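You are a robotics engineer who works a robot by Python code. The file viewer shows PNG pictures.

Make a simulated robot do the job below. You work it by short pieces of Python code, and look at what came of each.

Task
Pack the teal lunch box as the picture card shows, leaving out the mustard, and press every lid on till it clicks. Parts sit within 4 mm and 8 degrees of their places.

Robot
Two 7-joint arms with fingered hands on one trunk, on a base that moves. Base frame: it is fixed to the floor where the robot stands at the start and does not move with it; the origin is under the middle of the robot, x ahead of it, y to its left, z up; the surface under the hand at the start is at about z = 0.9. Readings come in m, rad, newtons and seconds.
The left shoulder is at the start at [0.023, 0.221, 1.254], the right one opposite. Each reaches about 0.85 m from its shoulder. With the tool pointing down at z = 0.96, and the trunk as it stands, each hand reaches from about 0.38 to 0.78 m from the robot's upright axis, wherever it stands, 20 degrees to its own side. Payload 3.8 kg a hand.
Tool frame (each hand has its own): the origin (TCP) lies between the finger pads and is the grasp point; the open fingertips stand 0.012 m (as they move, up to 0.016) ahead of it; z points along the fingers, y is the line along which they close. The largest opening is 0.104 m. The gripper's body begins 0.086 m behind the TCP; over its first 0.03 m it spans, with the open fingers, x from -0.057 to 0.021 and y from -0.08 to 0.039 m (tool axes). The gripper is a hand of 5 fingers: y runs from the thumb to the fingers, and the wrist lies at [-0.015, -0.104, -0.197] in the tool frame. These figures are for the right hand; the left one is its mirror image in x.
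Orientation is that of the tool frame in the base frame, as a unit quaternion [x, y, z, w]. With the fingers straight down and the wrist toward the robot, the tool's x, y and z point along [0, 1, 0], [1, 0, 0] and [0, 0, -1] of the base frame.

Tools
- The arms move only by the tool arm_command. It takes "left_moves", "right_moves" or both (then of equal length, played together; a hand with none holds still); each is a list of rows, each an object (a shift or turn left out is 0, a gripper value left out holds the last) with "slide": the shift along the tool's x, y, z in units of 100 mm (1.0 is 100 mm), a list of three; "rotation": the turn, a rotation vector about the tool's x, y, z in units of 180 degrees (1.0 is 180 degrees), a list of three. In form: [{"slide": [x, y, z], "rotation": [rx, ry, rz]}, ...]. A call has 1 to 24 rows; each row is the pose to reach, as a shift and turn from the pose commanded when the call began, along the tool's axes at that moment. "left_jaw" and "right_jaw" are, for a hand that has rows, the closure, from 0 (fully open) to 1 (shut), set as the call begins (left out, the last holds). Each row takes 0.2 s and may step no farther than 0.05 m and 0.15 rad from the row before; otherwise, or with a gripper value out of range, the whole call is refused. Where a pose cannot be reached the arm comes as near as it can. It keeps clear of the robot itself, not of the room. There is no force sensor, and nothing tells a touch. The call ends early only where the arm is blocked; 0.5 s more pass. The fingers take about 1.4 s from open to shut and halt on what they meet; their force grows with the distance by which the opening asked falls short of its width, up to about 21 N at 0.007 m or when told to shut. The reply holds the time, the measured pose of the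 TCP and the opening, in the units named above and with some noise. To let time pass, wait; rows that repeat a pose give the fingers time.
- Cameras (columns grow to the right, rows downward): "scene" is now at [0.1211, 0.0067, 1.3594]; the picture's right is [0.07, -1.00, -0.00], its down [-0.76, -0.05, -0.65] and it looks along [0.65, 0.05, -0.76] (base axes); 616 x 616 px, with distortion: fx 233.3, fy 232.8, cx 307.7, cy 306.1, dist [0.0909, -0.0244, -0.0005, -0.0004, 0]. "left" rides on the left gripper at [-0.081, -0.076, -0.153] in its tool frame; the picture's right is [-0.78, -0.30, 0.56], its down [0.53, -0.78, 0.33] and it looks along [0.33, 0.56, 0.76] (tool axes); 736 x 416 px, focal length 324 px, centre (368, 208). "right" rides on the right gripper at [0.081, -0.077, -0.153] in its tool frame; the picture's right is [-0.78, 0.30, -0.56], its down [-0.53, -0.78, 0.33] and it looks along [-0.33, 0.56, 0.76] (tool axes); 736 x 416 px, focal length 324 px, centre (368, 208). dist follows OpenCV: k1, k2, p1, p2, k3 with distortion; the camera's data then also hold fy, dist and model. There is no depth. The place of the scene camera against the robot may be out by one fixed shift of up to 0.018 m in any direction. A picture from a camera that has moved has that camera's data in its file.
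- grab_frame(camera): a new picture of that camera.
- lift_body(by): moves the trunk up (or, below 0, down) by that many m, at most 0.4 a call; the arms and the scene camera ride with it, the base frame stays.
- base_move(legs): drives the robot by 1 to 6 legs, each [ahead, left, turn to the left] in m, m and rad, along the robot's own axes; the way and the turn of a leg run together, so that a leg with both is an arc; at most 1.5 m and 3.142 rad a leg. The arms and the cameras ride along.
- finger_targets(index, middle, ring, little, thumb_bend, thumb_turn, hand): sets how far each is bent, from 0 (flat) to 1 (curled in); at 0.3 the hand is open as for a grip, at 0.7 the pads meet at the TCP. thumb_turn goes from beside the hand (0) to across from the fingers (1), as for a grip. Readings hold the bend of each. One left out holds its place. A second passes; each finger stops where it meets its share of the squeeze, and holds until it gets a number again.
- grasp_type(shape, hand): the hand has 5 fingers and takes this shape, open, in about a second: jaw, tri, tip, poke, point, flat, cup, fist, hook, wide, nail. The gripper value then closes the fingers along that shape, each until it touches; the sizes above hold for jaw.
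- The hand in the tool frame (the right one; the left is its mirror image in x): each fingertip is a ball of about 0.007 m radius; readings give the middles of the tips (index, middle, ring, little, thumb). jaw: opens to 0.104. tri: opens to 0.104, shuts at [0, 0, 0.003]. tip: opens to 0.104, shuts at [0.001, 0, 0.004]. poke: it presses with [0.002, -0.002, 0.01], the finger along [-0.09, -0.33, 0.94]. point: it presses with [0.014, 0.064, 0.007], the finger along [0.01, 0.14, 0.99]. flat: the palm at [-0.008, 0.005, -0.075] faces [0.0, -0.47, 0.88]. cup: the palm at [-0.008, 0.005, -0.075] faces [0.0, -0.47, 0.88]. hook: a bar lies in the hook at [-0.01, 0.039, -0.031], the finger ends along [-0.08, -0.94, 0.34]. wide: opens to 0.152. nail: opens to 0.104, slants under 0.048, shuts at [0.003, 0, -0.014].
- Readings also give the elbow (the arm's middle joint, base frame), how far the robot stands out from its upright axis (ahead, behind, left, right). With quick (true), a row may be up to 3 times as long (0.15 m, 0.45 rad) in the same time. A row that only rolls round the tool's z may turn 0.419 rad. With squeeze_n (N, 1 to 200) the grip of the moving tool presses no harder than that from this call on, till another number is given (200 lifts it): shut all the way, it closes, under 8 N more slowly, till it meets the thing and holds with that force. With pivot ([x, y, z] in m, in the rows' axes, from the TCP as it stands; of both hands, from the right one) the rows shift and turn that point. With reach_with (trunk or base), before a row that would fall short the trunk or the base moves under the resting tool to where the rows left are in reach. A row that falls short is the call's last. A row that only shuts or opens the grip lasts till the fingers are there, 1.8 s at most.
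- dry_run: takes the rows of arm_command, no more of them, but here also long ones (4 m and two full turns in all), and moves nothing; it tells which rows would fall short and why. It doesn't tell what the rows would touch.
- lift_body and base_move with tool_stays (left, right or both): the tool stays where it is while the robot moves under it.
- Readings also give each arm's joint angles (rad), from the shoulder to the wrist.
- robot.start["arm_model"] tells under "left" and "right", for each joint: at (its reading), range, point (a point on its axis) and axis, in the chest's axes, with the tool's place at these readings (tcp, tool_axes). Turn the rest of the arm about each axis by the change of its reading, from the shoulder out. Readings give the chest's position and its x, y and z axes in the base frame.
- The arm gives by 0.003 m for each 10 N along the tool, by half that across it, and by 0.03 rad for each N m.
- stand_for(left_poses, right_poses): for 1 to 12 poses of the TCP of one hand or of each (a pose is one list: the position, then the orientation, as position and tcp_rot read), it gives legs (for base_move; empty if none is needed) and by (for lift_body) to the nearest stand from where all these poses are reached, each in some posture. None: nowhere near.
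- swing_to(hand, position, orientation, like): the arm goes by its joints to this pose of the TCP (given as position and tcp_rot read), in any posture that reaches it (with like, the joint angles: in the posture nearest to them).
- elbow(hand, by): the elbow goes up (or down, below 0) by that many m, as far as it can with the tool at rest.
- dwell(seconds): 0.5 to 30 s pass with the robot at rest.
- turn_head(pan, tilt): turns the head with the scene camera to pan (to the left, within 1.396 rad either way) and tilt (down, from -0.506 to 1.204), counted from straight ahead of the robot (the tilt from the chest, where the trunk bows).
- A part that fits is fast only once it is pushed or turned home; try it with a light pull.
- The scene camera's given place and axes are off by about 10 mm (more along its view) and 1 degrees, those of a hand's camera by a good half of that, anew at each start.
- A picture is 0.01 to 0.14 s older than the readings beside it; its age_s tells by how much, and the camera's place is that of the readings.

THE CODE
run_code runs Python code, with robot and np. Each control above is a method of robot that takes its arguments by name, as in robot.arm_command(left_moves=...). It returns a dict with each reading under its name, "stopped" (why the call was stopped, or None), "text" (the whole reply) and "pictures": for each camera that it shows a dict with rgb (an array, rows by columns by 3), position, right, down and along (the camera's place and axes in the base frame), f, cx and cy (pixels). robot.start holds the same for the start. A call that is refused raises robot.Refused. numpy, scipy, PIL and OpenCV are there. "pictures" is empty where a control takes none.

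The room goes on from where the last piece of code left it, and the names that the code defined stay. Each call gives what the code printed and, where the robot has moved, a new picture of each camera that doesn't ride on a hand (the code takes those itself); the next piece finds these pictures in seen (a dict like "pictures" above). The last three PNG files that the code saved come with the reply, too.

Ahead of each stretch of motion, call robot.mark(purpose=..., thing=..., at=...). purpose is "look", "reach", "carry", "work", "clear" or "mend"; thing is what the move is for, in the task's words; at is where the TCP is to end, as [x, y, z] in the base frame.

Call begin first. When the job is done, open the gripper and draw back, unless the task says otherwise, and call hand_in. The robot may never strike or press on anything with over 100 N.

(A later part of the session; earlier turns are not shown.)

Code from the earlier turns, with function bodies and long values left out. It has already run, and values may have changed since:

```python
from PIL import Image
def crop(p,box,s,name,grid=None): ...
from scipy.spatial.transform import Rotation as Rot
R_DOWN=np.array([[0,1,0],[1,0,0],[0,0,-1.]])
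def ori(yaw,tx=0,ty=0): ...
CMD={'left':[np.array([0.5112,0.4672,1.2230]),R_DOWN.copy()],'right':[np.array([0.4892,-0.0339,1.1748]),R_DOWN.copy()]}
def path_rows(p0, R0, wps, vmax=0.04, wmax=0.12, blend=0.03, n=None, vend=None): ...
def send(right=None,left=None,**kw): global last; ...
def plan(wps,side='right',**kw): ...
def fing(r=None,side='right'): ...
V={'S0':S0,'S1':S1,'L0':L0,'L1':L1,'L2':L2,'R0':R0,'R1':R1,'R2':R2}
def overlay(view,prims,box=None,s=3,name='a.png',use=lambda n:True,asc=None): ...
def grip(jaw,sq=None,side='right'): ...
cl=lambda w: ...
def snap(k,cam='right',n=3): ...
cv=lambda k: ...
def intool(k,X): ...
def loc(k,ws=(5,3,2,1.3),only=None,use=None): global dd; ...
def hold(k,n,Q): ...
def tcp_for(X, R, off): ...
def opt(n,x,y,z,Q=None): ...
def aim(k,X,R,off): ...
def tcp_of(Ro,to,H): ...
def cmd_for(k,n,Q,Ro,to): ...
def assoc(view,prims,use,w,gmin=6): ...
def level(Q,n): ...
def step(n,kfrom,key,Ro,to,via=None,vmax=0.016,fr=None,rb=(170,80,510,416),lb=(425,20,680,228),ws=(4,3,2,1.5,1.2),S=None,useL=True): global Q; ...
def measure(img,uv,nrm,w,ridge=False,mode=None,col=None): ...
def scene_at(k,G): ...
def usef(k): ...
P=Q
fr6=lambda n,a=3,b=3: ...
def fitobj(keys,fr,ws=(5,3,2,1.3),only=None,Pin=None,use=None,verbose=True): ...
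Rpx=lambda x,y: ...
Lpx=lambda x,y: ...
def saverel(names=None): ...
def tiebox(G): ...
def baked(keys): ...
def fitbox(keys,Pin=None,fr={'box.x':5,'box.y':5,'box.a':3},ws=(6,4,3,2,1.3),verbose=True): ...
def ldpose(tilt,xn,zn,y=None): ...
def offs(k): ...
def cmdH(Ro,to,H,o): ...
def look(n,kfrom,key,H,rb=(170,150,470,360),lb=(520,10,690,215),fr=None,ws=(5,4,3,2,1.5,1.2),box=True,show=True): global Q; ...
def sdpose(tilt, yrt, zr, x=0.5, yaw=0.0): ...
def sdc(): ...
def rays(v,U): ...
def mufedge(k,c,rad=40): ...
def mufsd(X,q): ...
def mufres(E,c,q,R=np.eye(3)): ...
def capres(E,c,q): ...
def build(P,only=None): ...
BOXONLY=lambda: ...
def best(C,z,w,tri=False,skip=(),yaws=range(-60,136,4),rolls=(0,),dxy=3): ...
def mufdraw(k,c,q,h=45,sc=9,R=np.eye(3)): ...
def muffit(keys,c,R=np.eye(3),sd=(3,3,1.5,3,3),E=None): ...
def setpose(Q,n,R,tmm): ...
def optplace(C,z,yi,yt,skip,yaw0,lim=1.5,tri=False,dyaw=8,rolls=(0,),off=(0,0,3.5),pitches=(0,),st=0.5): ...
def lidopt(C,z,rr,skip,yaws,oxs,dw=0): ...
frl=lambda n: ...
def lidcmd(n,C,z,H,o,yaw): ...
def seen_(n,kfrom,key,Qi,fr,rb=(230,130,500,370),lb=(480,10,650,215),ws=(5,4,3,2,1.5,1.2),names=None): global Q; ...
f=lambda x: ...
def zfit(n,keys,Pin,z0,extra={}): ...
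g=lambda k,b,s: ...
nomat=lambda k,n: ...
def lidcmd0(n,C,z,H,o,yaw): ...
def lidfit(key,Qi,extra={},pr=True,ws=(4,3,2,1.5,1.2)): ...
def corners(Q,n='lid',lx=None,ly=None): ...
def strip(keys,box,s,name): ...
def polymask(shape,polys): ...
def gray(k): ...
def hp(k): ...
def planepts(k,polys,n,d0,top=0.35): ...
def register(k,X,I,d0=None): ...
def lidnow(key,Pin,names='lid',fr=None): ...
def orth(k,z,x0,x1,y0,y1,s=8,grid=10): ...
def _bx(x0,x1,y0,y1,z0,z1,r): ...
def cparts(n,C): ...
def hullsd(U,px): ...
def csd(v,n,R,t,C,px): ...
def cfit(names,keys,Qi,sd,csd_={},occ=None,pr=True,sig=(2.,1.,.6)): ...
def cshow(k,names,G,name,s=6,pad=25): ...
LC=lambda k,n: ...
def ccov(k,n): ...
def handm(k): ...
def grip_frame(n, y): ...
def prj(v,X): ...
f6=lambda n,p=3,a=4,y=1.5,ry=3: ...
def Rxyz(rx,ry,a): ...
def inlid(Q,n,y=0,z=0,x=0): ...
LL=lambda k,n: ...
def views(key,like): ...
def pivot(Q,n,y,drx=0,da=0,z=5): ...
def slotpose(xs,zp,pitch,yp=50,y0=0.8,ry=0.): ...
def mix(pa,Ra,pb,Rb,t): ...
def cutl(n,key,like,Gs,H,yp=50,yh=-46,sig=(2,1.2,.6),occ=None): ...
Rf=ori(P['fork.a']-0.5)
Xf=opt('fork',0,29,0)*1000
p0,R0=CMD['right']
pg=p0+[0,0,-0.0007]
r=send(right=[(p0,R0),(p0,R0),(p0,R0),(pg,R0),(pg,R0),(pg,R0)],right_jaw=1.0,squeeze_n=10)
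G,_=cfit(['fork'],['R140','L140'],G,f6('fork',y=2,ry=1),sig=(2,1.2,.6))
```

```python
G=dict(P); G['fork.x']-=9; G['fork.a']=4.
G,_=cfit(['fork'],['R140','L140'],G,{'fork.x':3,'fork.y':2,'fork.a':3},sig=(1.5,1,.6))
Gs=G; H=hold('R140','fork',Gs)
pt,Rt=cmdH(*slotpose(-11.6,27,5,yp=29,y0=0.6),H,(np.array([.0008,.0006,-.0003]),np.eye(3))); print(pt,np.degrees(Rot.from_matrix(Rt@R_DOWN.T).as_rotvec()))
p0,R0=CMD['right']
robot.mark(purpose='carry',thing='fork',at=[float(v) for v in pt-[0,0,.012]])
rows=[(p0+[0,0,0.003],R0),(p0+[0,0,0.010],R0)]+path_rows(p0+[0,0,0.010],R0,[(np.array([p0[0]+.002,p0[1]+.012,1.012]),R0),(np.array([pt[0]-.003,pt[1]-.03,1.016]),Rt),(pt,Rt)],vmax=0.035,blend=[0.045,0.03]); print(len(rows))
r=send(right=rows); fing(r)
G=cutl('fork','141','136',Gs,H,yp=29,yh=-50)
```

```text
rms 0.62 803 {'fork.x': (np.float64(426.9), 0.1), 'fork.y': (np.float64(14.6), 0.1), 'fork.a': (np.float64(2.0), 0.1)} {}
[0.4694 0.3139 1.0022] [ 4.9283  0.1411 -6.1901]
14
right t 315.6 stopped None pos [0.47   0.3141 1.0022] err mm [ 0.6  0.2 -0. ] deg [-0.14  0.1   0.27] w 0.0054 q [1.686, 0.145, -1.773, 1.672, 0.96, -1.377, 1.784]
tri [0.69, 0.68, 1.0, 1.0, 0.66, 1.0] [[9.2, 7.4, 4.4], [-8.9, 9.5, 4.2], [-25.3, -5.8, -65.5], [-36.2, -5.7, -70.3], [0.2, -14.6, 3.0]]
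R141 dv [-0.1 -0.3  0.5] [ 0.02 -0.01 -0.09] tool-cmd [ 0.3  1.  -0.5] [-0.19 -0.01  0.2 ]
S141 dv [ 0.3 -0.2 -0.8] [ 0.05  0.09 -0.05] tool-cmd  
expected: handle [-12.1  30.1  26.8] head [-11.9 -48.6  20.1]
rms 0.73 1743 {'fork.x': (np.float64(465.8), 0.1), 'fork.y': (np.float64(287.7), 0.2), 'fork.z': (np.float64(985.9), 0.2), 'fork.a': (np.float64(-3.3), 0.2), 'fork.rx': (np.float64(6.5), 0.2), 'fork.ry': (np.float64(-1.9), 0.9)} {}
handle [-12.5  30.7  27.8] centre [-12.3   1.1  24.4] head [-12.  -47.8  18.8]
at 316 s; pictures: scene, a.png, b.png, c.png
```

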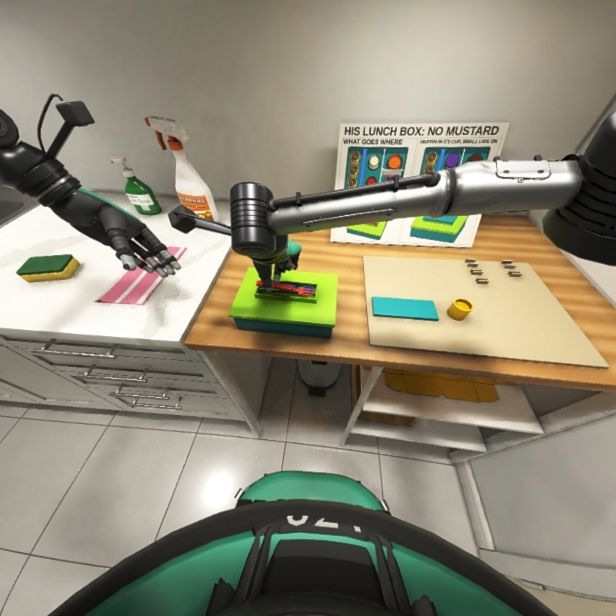

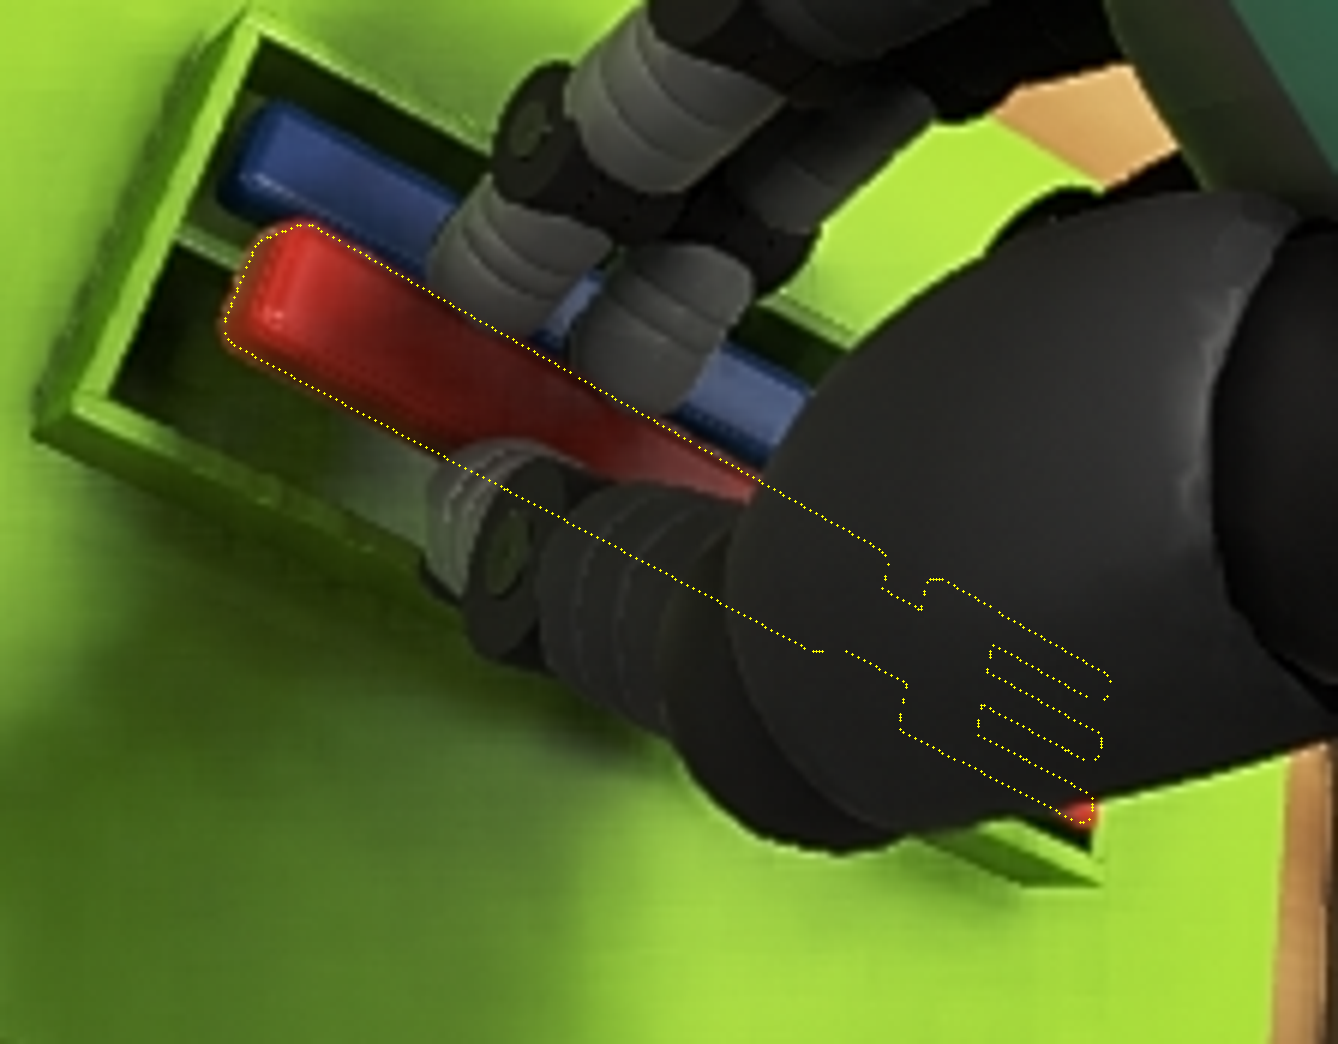

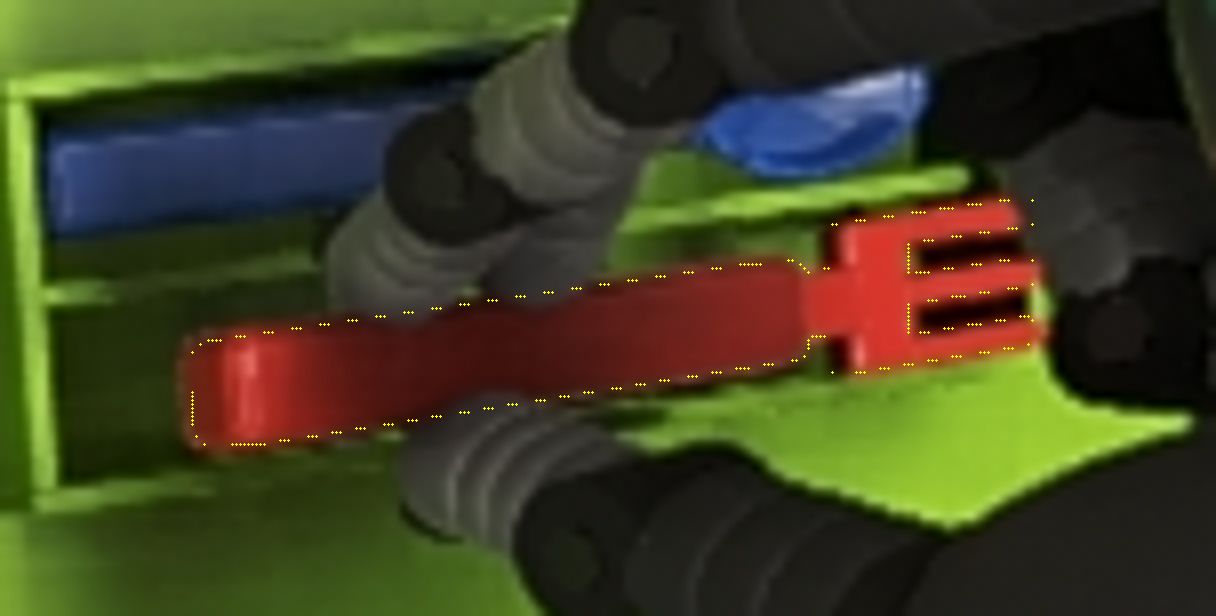

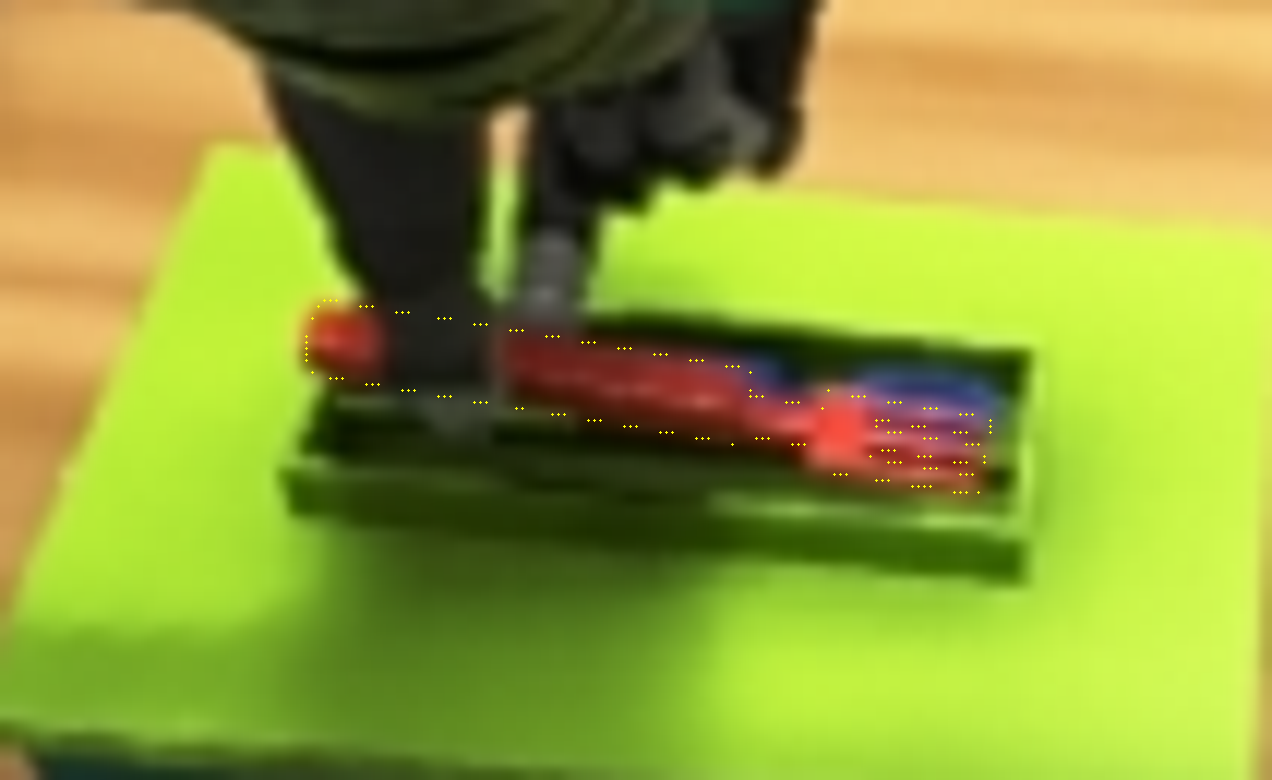

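```python
Gs=G; H=hold('R141','fork',Gs); o=offs('R141'); v_=intool('R141',opt('fork',0,29,0,G)*1000); print(v_)
zp=27.8-v_[2]; print(zp)
pt,Rt=cmdH(*slotpose(-11.5,zp,8,yp=29,y0=0.6,ry=Gs['fork.ry']),H,o); print(pt,np.degrees(Rot.from_matrix(Rt@R_DOWN.T).as_rotvec()))
robot.mark(purpose='carry',thing='fork',at=[float(v) for v in pt])
p0,R0=CMD['right']
r=send(right=plan([(np.r_[pt[:2],p0[2]-.003],R0),(pt,Rt)],n=4)); fing(r)
G=cutl('fork','142','141',Gs,H,yp=29,yh=-50)
```

```text
[ 0.2599 -2.3886 12.6208]
15.17915690742417
[0.4703 0.3125 0.9896] [ 6.4094  0.125  -6.2621]
right t 316.7 stopped None pos [0.4707 0.3124 0.989 ] err mm [ 0.4 -0.1 -0.6] deg [-0.47  0.29  0.28] w 0.0054 q [1.662, 0.162, -1.785, 1.682, 0.929, -1.347, 1.801]
tri [0.69, 0.68, 1.0, 1.0, 0.66, 1.0] [[9.2, 7.4, 4.4], [-8.9, 9.5, 4.2], [-25.3, -5.8, -65.5], [-36.2, -5.7, -70.3], [0.2, -14.6, 3.0]]
R142 dv [-1.8  0.   0.5] [-0.03 -0.06 -0.13] tool-cmd [ 0.4  0.5 -0.1] [-0.25  0.26  0.29]
S142 dv [ 0.2 -0.2 -0.8] [ 0.06  0.09 -0.04] tool-cmd  
expected: handle [-11.4  29.1  15.6] head [-10.9 -49.2   4.8]
rms 0.71 1319 {'fork.x': (np.float64(465.5), 0.1), 'fork.y': (np.float64(286.7), 0.2), 'fork.z': (np.float64(974.6), 0.3), 'fork.a': (np.float64(-1.1), 0.3), 'fork.rx': (np.float64(8.4), 0.2), 'fork.ry': (np.float64(10.5), 1.4)} {}
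handle [-13.   29.6  17.4] centre [-12.6   0.1  13.1] head [-11.9 -48.6   6.1]
at 317 s; pictures: scene, a.png, b.png, c.png
```

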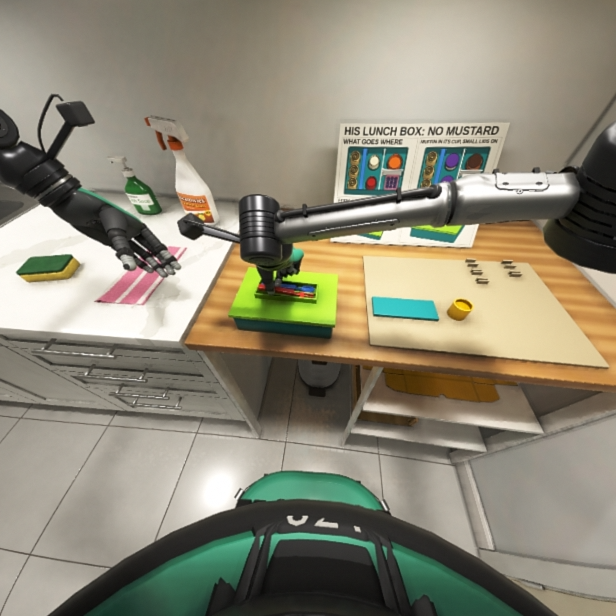

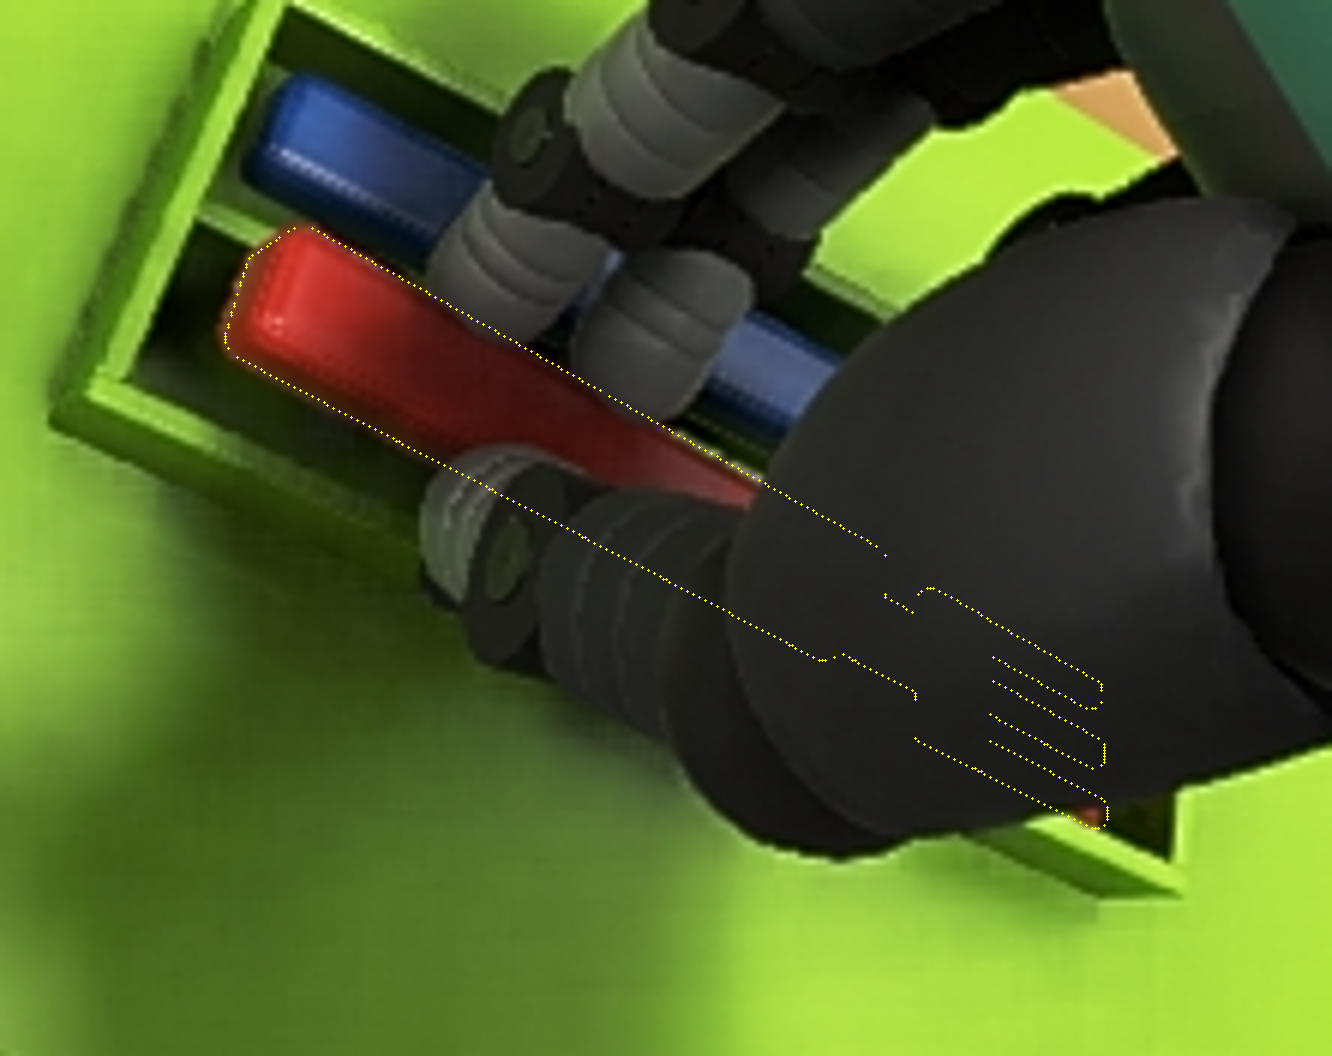

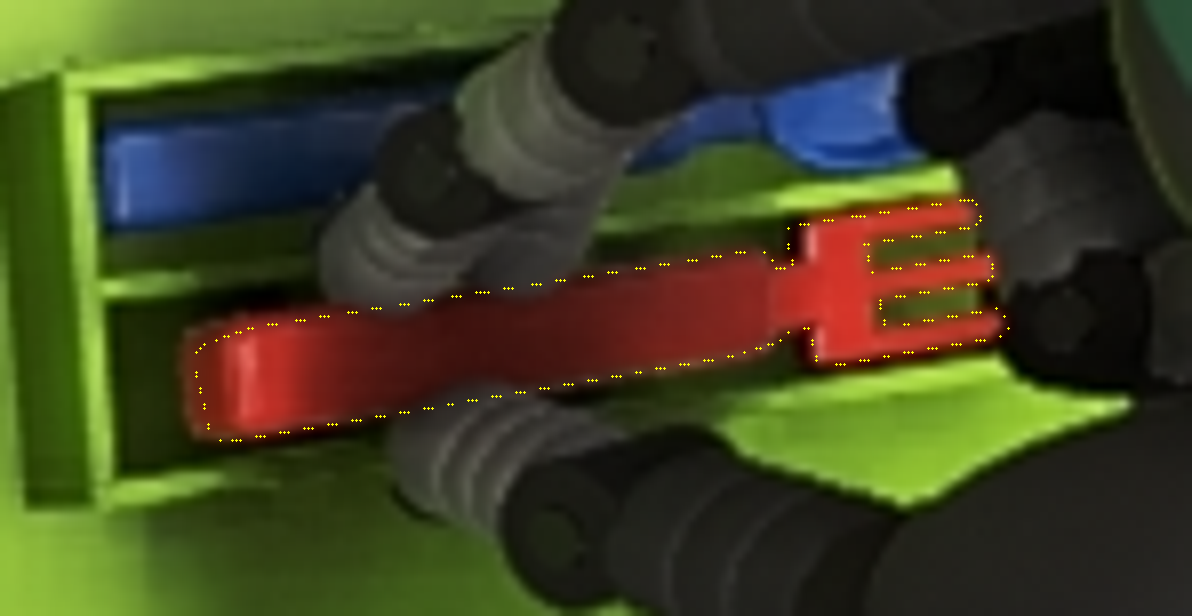

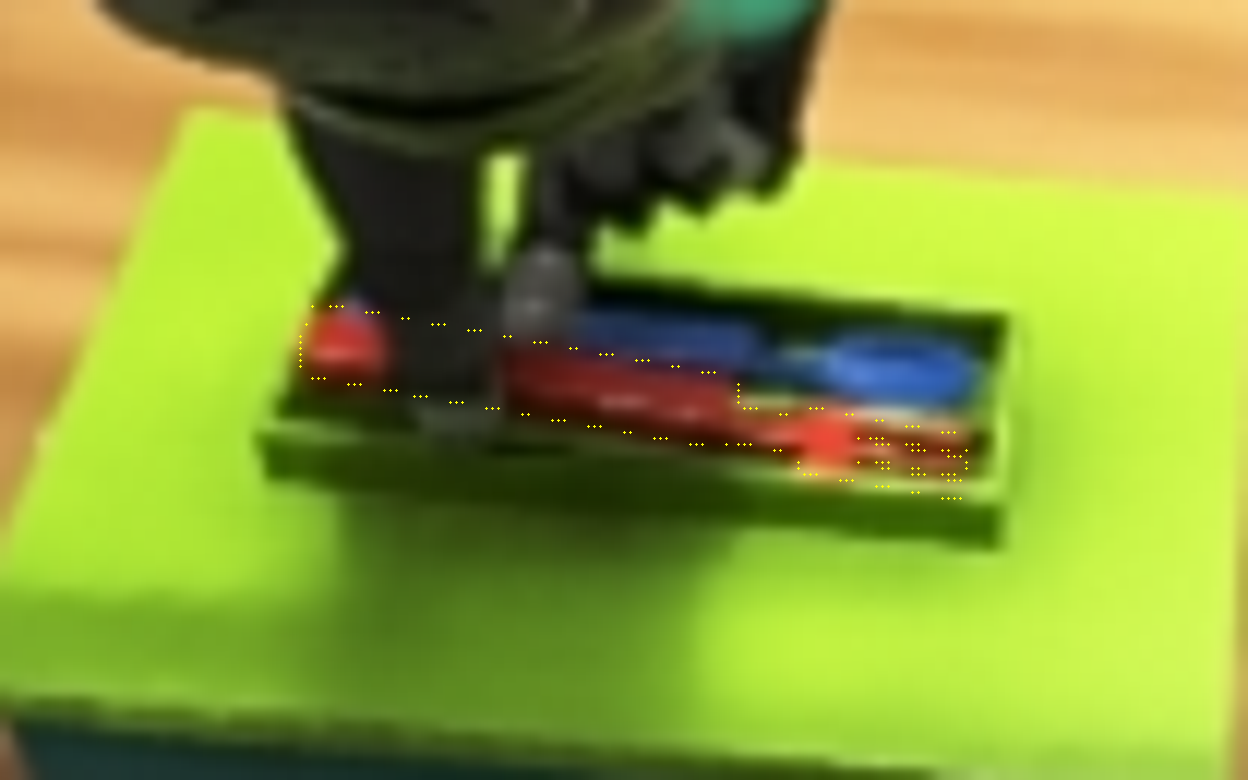

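```python
p0,R0=CMD['right']; p1=p0+[0.0002,0,-0.0007]
robot.mark(purpose='clear',thing='fork',at=[float(v) for v in p1])
r=send(right=[(p1,R0),(p1,R0),(p1,R0)],right_jaw=cl(22)); fing(r)
R,t=slotpose(-11.6,0,0); Gs=setpose(G,'fork',R,t*1000)
views('143','142'); loc('R143',use=LL)
G,_=cfit(['fork'],['L143'],Gs,{'fork.x':3,'fork.y':3,'fork.a':3},sig=(1.5,1,.6)); print('fork',inlid(G,'fork',50),inlid(G,'fork',-.6),inlid(G,'fork',-50))
cshow('R143',['fork','spoon'],G,'a.png',pad=40); cshow('L143',['fork','spoon'],G,'b.png',s=8);
# cover, from the scene picture and the left camera
snap('S143','scene'); loc('S143',use=lambda k,n:n.split('/')[0] in ('lid','mat'))
Qc=fitobj(['S143','L140'],{'cov.x':2,'cov.y':2,'cov.a':1},ws=(3,2,1.5,1.2),Pin=P)
```

```text
right t 318.3 stopped None pos [0.4712 0.3125 0.9887] err mm [ 0.7  0.  -0.2] deg [0.09 0.18 0.27] w 0.0201 q [1.658, 0.168, -1.784, 1.684, 0.925, -1.34, 1.805]
tri [0.61, 0.61, 0.96, 0.97, 0.62, 1.0] [[8.1, 18.3, 3.9], [-7.5, 17.7, 4.2], [-25.0, -6.8, -56.3], [-37.7, -8.1, -63.4], [-0.1, -18.6, 3.6]]
R143 dv [-1.2 -1.1 -0.2] [ 0.02 -0.06 -0.13] tool-cmd [0.6 0.6 0.3] [0.23 0.18 0.31]
rms 0.76 857 {'fork.x': (np.float64(466.7), 0.1), 'fork.y': (np.float64(285.8), 0.3), 'fork.a': (np.float64(-3.1), 0.1)} {}
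fork [-11.6  50.1   0. ] [-11.3  -0.5   0. ] [-11.  -49.9   0. ]
S143 dv [ 0.2 -0.3 -0.9] [ 0.08  0.09 -0.05] tool-cmd  
{'S143': (177, 0.14), 'L140': (69, 0.39)}
cov.x 489.81(0.2); cov.y 11.69(0.3); cov.a -2.67(0.3)
at 318 s; pictures: scene, a.png, b.png
```

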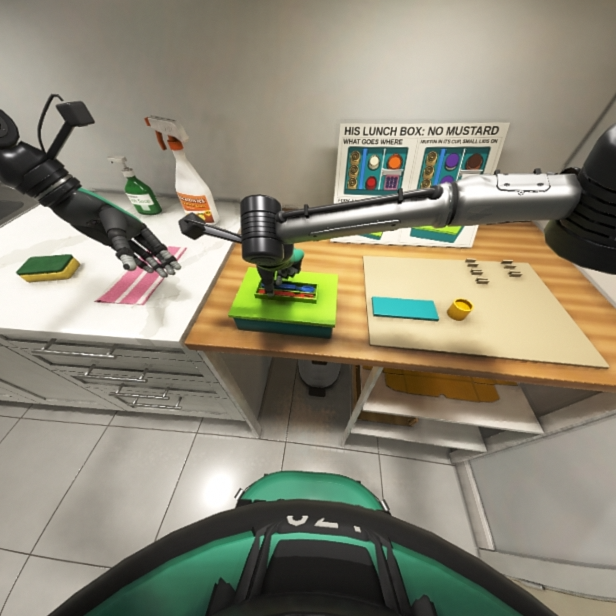

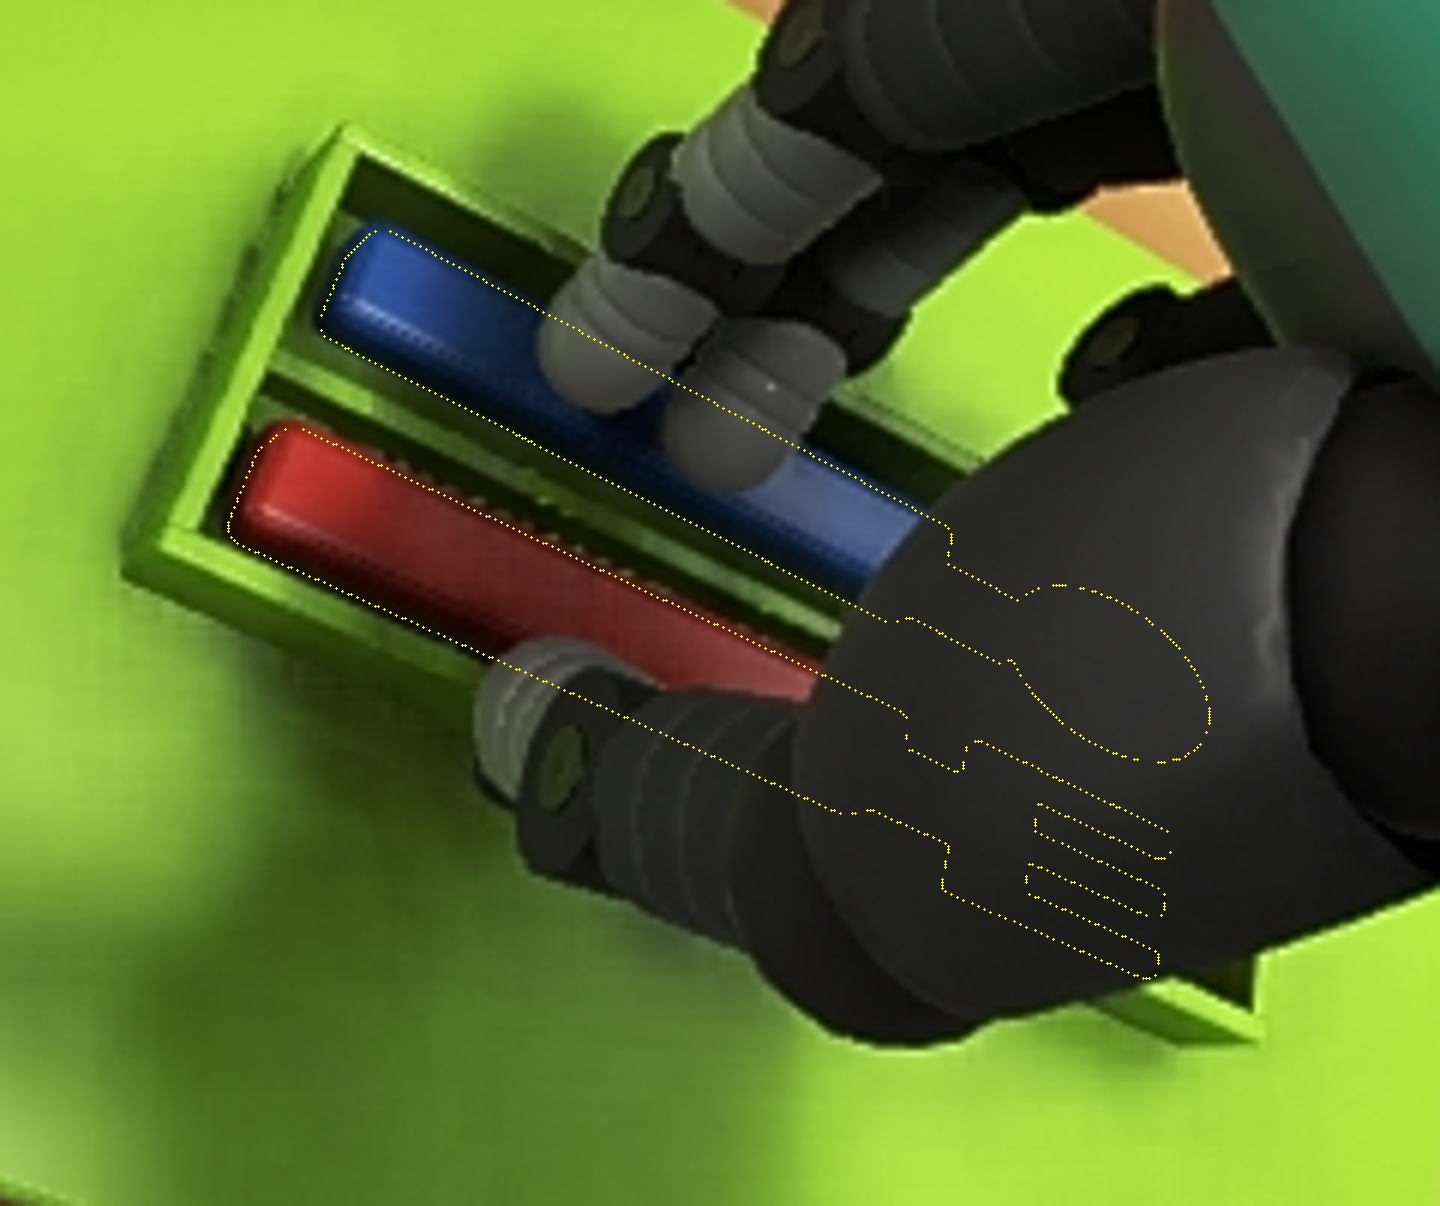

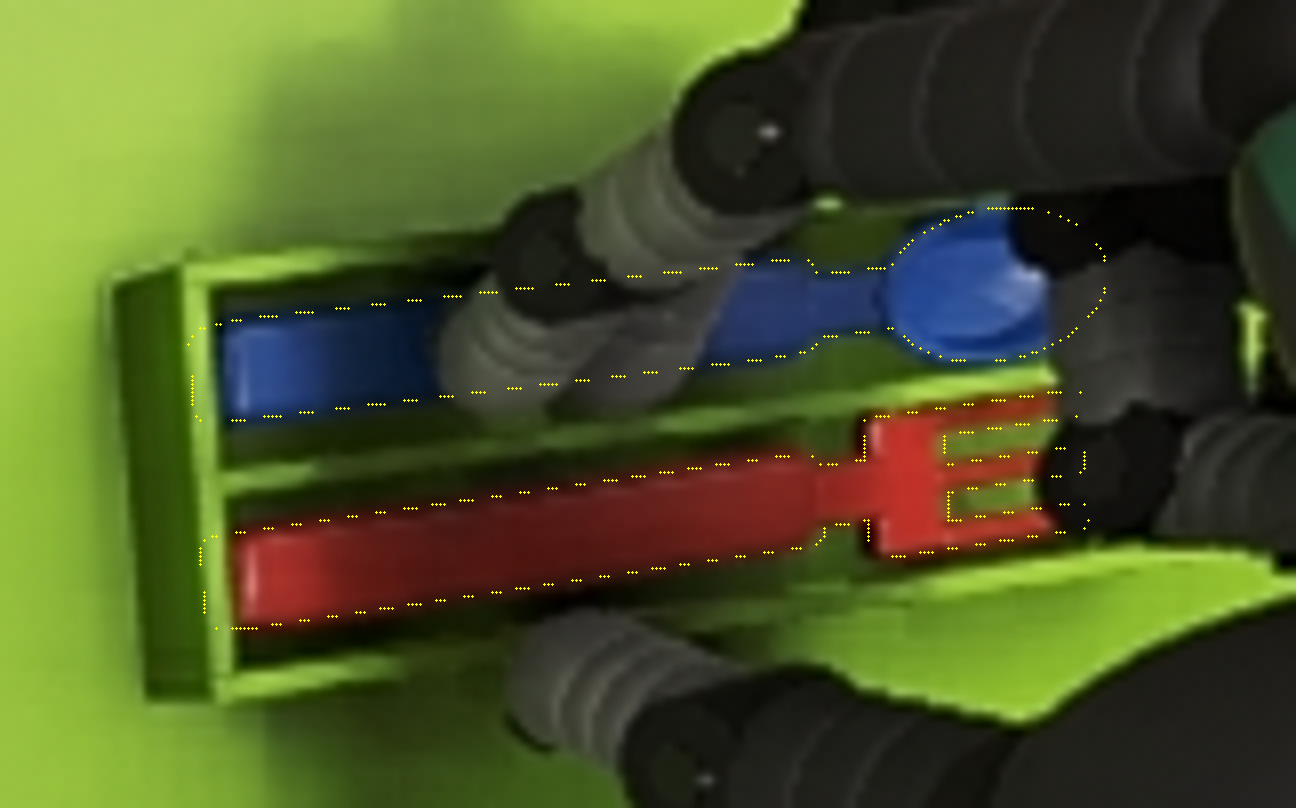

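```python
P.update({k:v for k,v in G.items() if k.startswith('fork')}); P.update({k:v for k,v in Qc.items() if k.startswith('cov.')})
Rcv=ori(P['cov.a']); Xc=opt('cov',0,0,0)*1000
pg=tcp_for(Xc,Rcv,(0,-0.8,12.3))-np.array([0.001,0.001,0])
p0,R0=CMD['right']
robot.mark(purpose='reach',thing='teal cover of the cutlery tray',at=[float(v) for v in pg])
rows=plan([(p0+[0,-0.003,0.022],R0),(np.array([0.486,0.07,1.005]),Rcv),(pg+[0,0,0.035],Rcv),(pg+[0,0,0.013],Rcv)],vmax=0.045,blend=[0.012,0.04,0.015]); print(len(rows))
r=send(right=rows,right_jaw=cl(69)); fing(r)
views('144','137'); loc('R144',use=lambda k,n:n.split('/')[0] in ('lid','mat'))
Qc=fitobj(['R144','L144'],{'cov.x':2,'cov.y':2,'cov.a':1},ws=(3,2,1.5,1.2),Pin=P)
print(intool('R144',opt('cov',0,0,0,Qc)*1000))
overlay(cv('R144'),build(Qc),None,2,'a.png')
G,_=cfit(['fork','spoon'],['L144'],P,{n+'.'+a:3 for n in ('fork','spoon') for a in 'xya'},sig=(1,.6))
for n in ('spoon','fork'): print(n,inlid(G,n,50),inlid(G,n,-.7),inlid(G,n,-48))
crop(V['L144'],(490,85,670,195),8,'b.png')
```

```text
11
right t 320.9 stopped None pos [0.4906 0.0098 0.9323] err mm [ 1.  -0.8 -0.1] deg [ 0.08 -0.08  0.07] w 0.072 q [1.646, 1.018, -1.979, 2.016, 0.731, -0.993, 1.391]
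tri [0.43, 0.43, 0.95, 0.96, 0.42, 0.99] [[9.0, 40.8, 4.1], [-7.9, 41.7, 5.0], [-25.0, -6.8, -56.3], [-36.6, -8.1, -61.8], [0.0, -43.7, 3.4]]
R144 dv [ 0.4 -0.1  0.2] [0.02 0.06 0.02] tool-cmd [ 1.3  1.  -1. ] [ 0.1  -0.08 -0.1 ]
{'R144': (103, 0.08), 'L144': (69, 0.39)}
cov.x 489.74(0.1); cov.y 11.60(0.1); cov.a -2.61(0.2)
[-0.1521 -1.197  24.2902]
rms 0.69 2263 {'fork.x': (np.float64(466.6), 0.1), 'fork.y': (np.float64(286.4), 0.2), 'fork.a': (np.float64(-3.0), 0.1), 'spoon.x': (np.float64(490.0), 0.1), 'spoon.y': (np.float64(283.6), 0.3), 'spoon.a': (np.float64(-4.1), 0.1)} {}
spoon [12.7 49.3  0. ] [12.1 -1.4  0. ] [ 11.6 -48.7   0. ]
fork [-11.9  50.6   0. ] [-11.5  -0.1   0. ] [-11.1 -47.4   0. ]
at 321 s; pictures: scene, a.png, b.png
```

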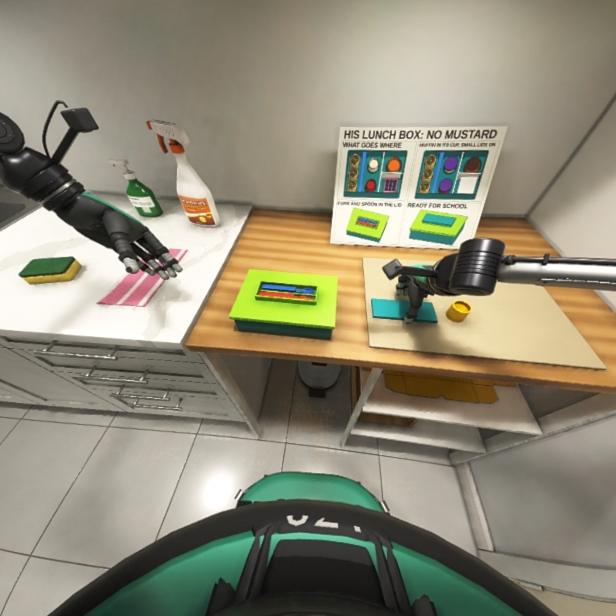

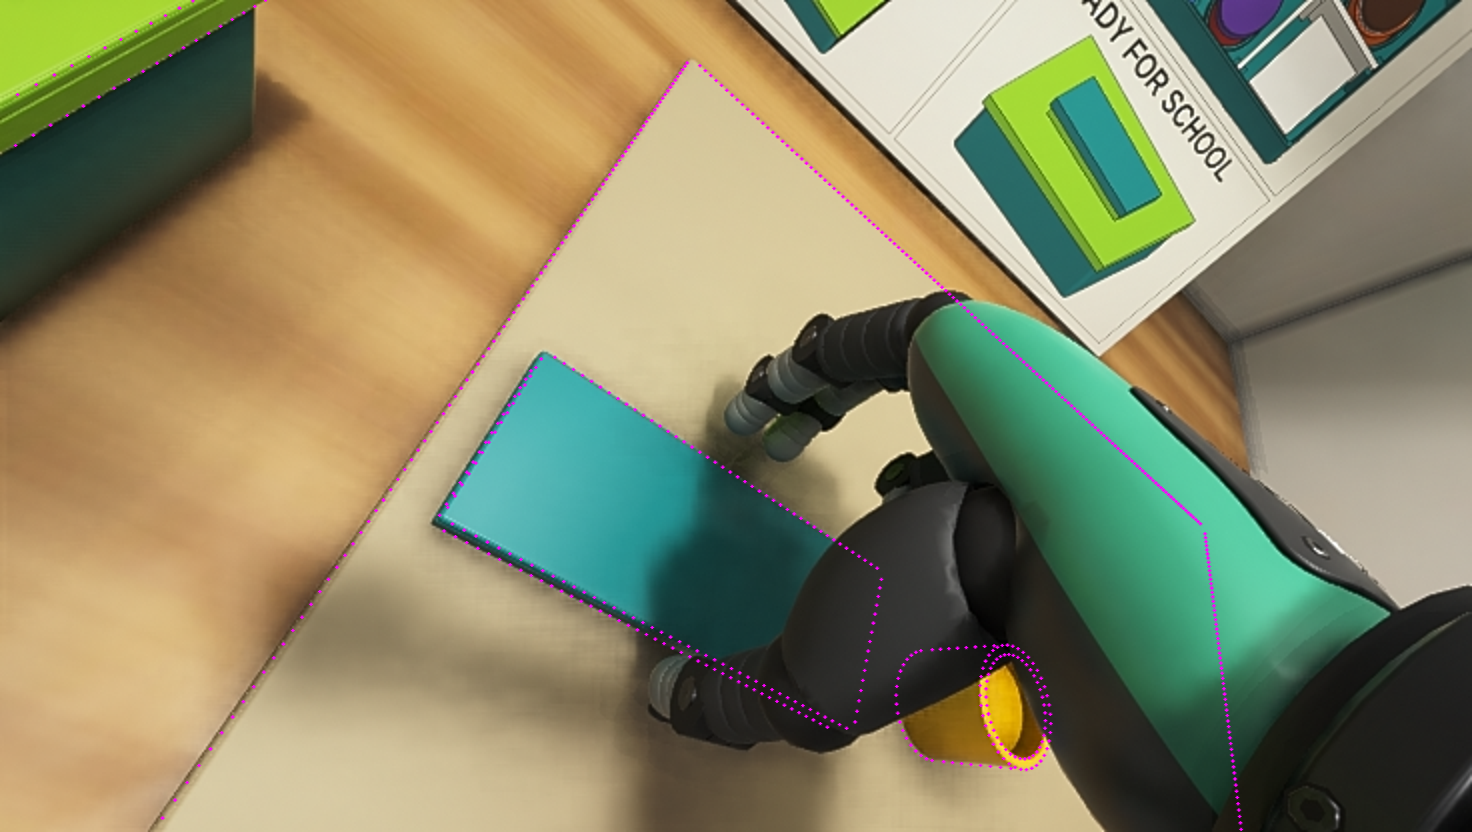

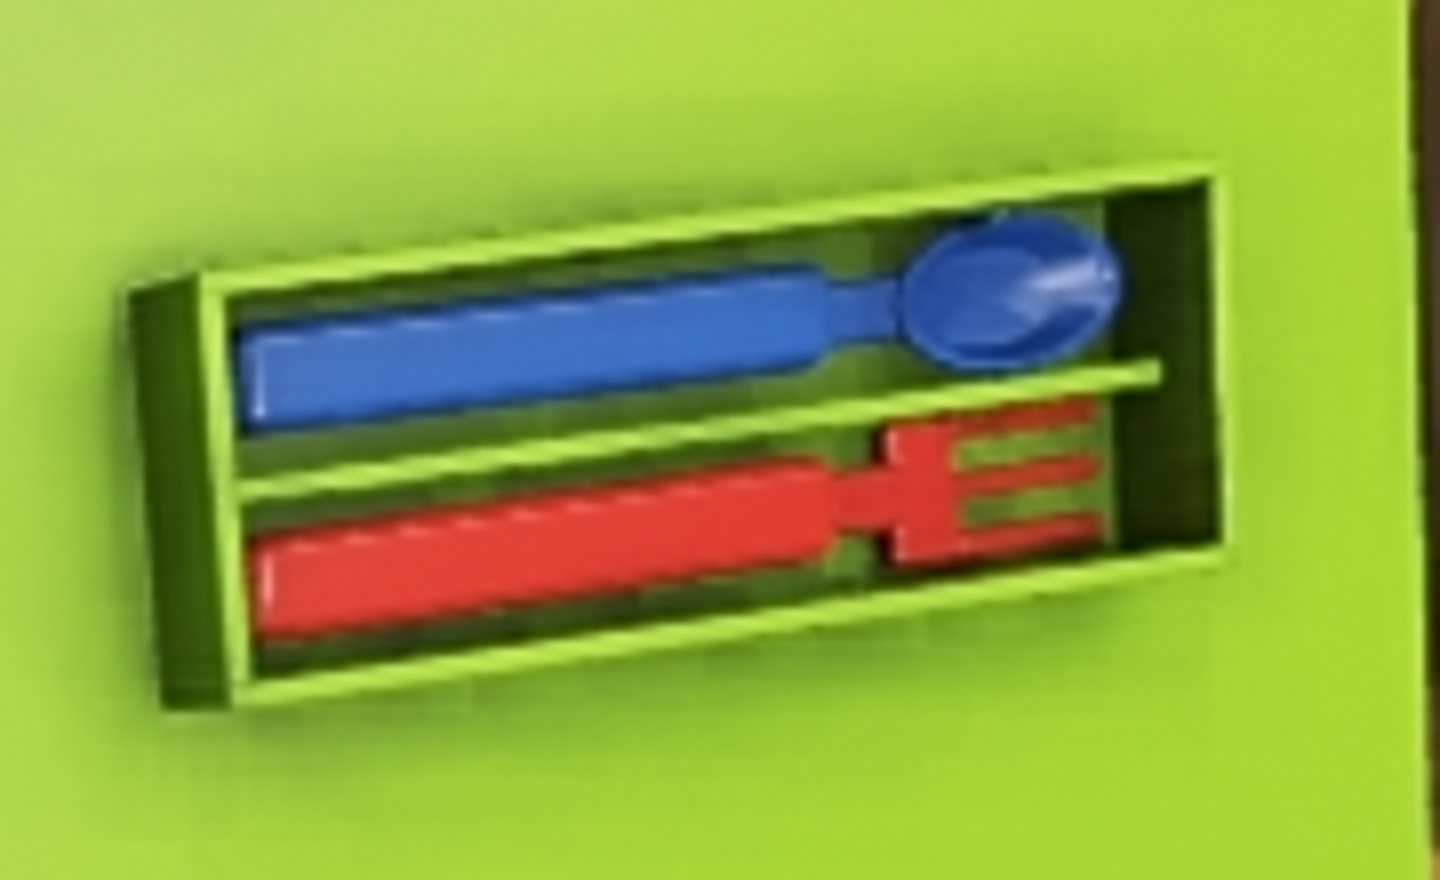

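```python
im=Image.fromarray(V['R124']['rgb']).crop((455,30,640,215)).resize((1110,1110),Image.BICUBIC).rotate(52,Image.BICUBIC); im.save('c.png')
P.update({k:v for k,v in G.items() if k.startswith(('fork','spoon'))}); P.update({k:v for k,v in Qc.items() if k.startswith('cov.')})
Xc=opt('cov',0,0,0)*1000; Rcv=ori(P['cov.a'])
pg=aim('R144',Xc,Rcv,(0,-1.2,12.4)); print(pg,CMD['right'][0])
robot.mark(purpose='reach',thing='teal cover of the cutlery tray',at=[float(v) for v in pg])
r=send(right=plan([(pg,Rcv)],n=3),right_jaw=cl(66))
r=grip(1.0,9)
views('145','144'); loc('R145',use=lambda k,n:n.split('/')[0] in ('lid','mat'))
Qc=fitobj(['R145','L145'],fr6('cov',2,2),ws=(3,2,1.5,1.2),Pin={**P,'cov.rx':0.,'cov.ry':0.})
print(intool('R145',opt('cov',0,0,0,Qc)*1000))
overlay(cv('R145'),build(Qc),(200,130,540,400),4,'a.png')
```

```text
[0.4896 0.0105 0.9205] [0.4896 0.0106 0.9324]
right t 322.0 stopped None pos [0.4904 0.0095 0.9207] err mm [ 0.8 -1.   0.2] deg [ 0.08 -0.08  0.02] w 0.0652 q [1.62, 1.009, -1.981, 2.0, 0.703, -0.979, 1.407]
right t 323.1 stopped None pos [0.4904 0.0095 0.9205] err mm [ 0.8 -1.  -0. ] deg [ 0.08 -0.08  0.02] w 0.053 q [1.62, 1.007, -1.981, 2.0, 0.703, -0.979, 1.407]
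tri [0.49, 0.5, 0.96, 0.98, 0.5, 1.0] [[9.0, 33.9, 3.6], [-9.2, 32.8, 4.5], [-24.3, -7.3, -56.9], [-35.9, -8.2, -64.3], [0.0, -34.5, 3.4]]
R145 dv [ 0.1 -0.2 -1.3] [ 0.01  0.01 -0.06] tool-cmd [ 1.2  1.  -0.4] [ 0.12 -0.12 -0.17]
{'R145': (85, 0.07), 'L145': (66, 0.38)}
cov.x 490.32(0.3); cov.y 11.76(0.1); cov.z 906.92(0.6); cov.a -2.99(0.3); cov.rx 0.17(0.5); cov.ry -0.33(0.5)
[ 0.1765 -0.5928 13.2393]
at 323 s; pictures: scene, c.png, a.png
```

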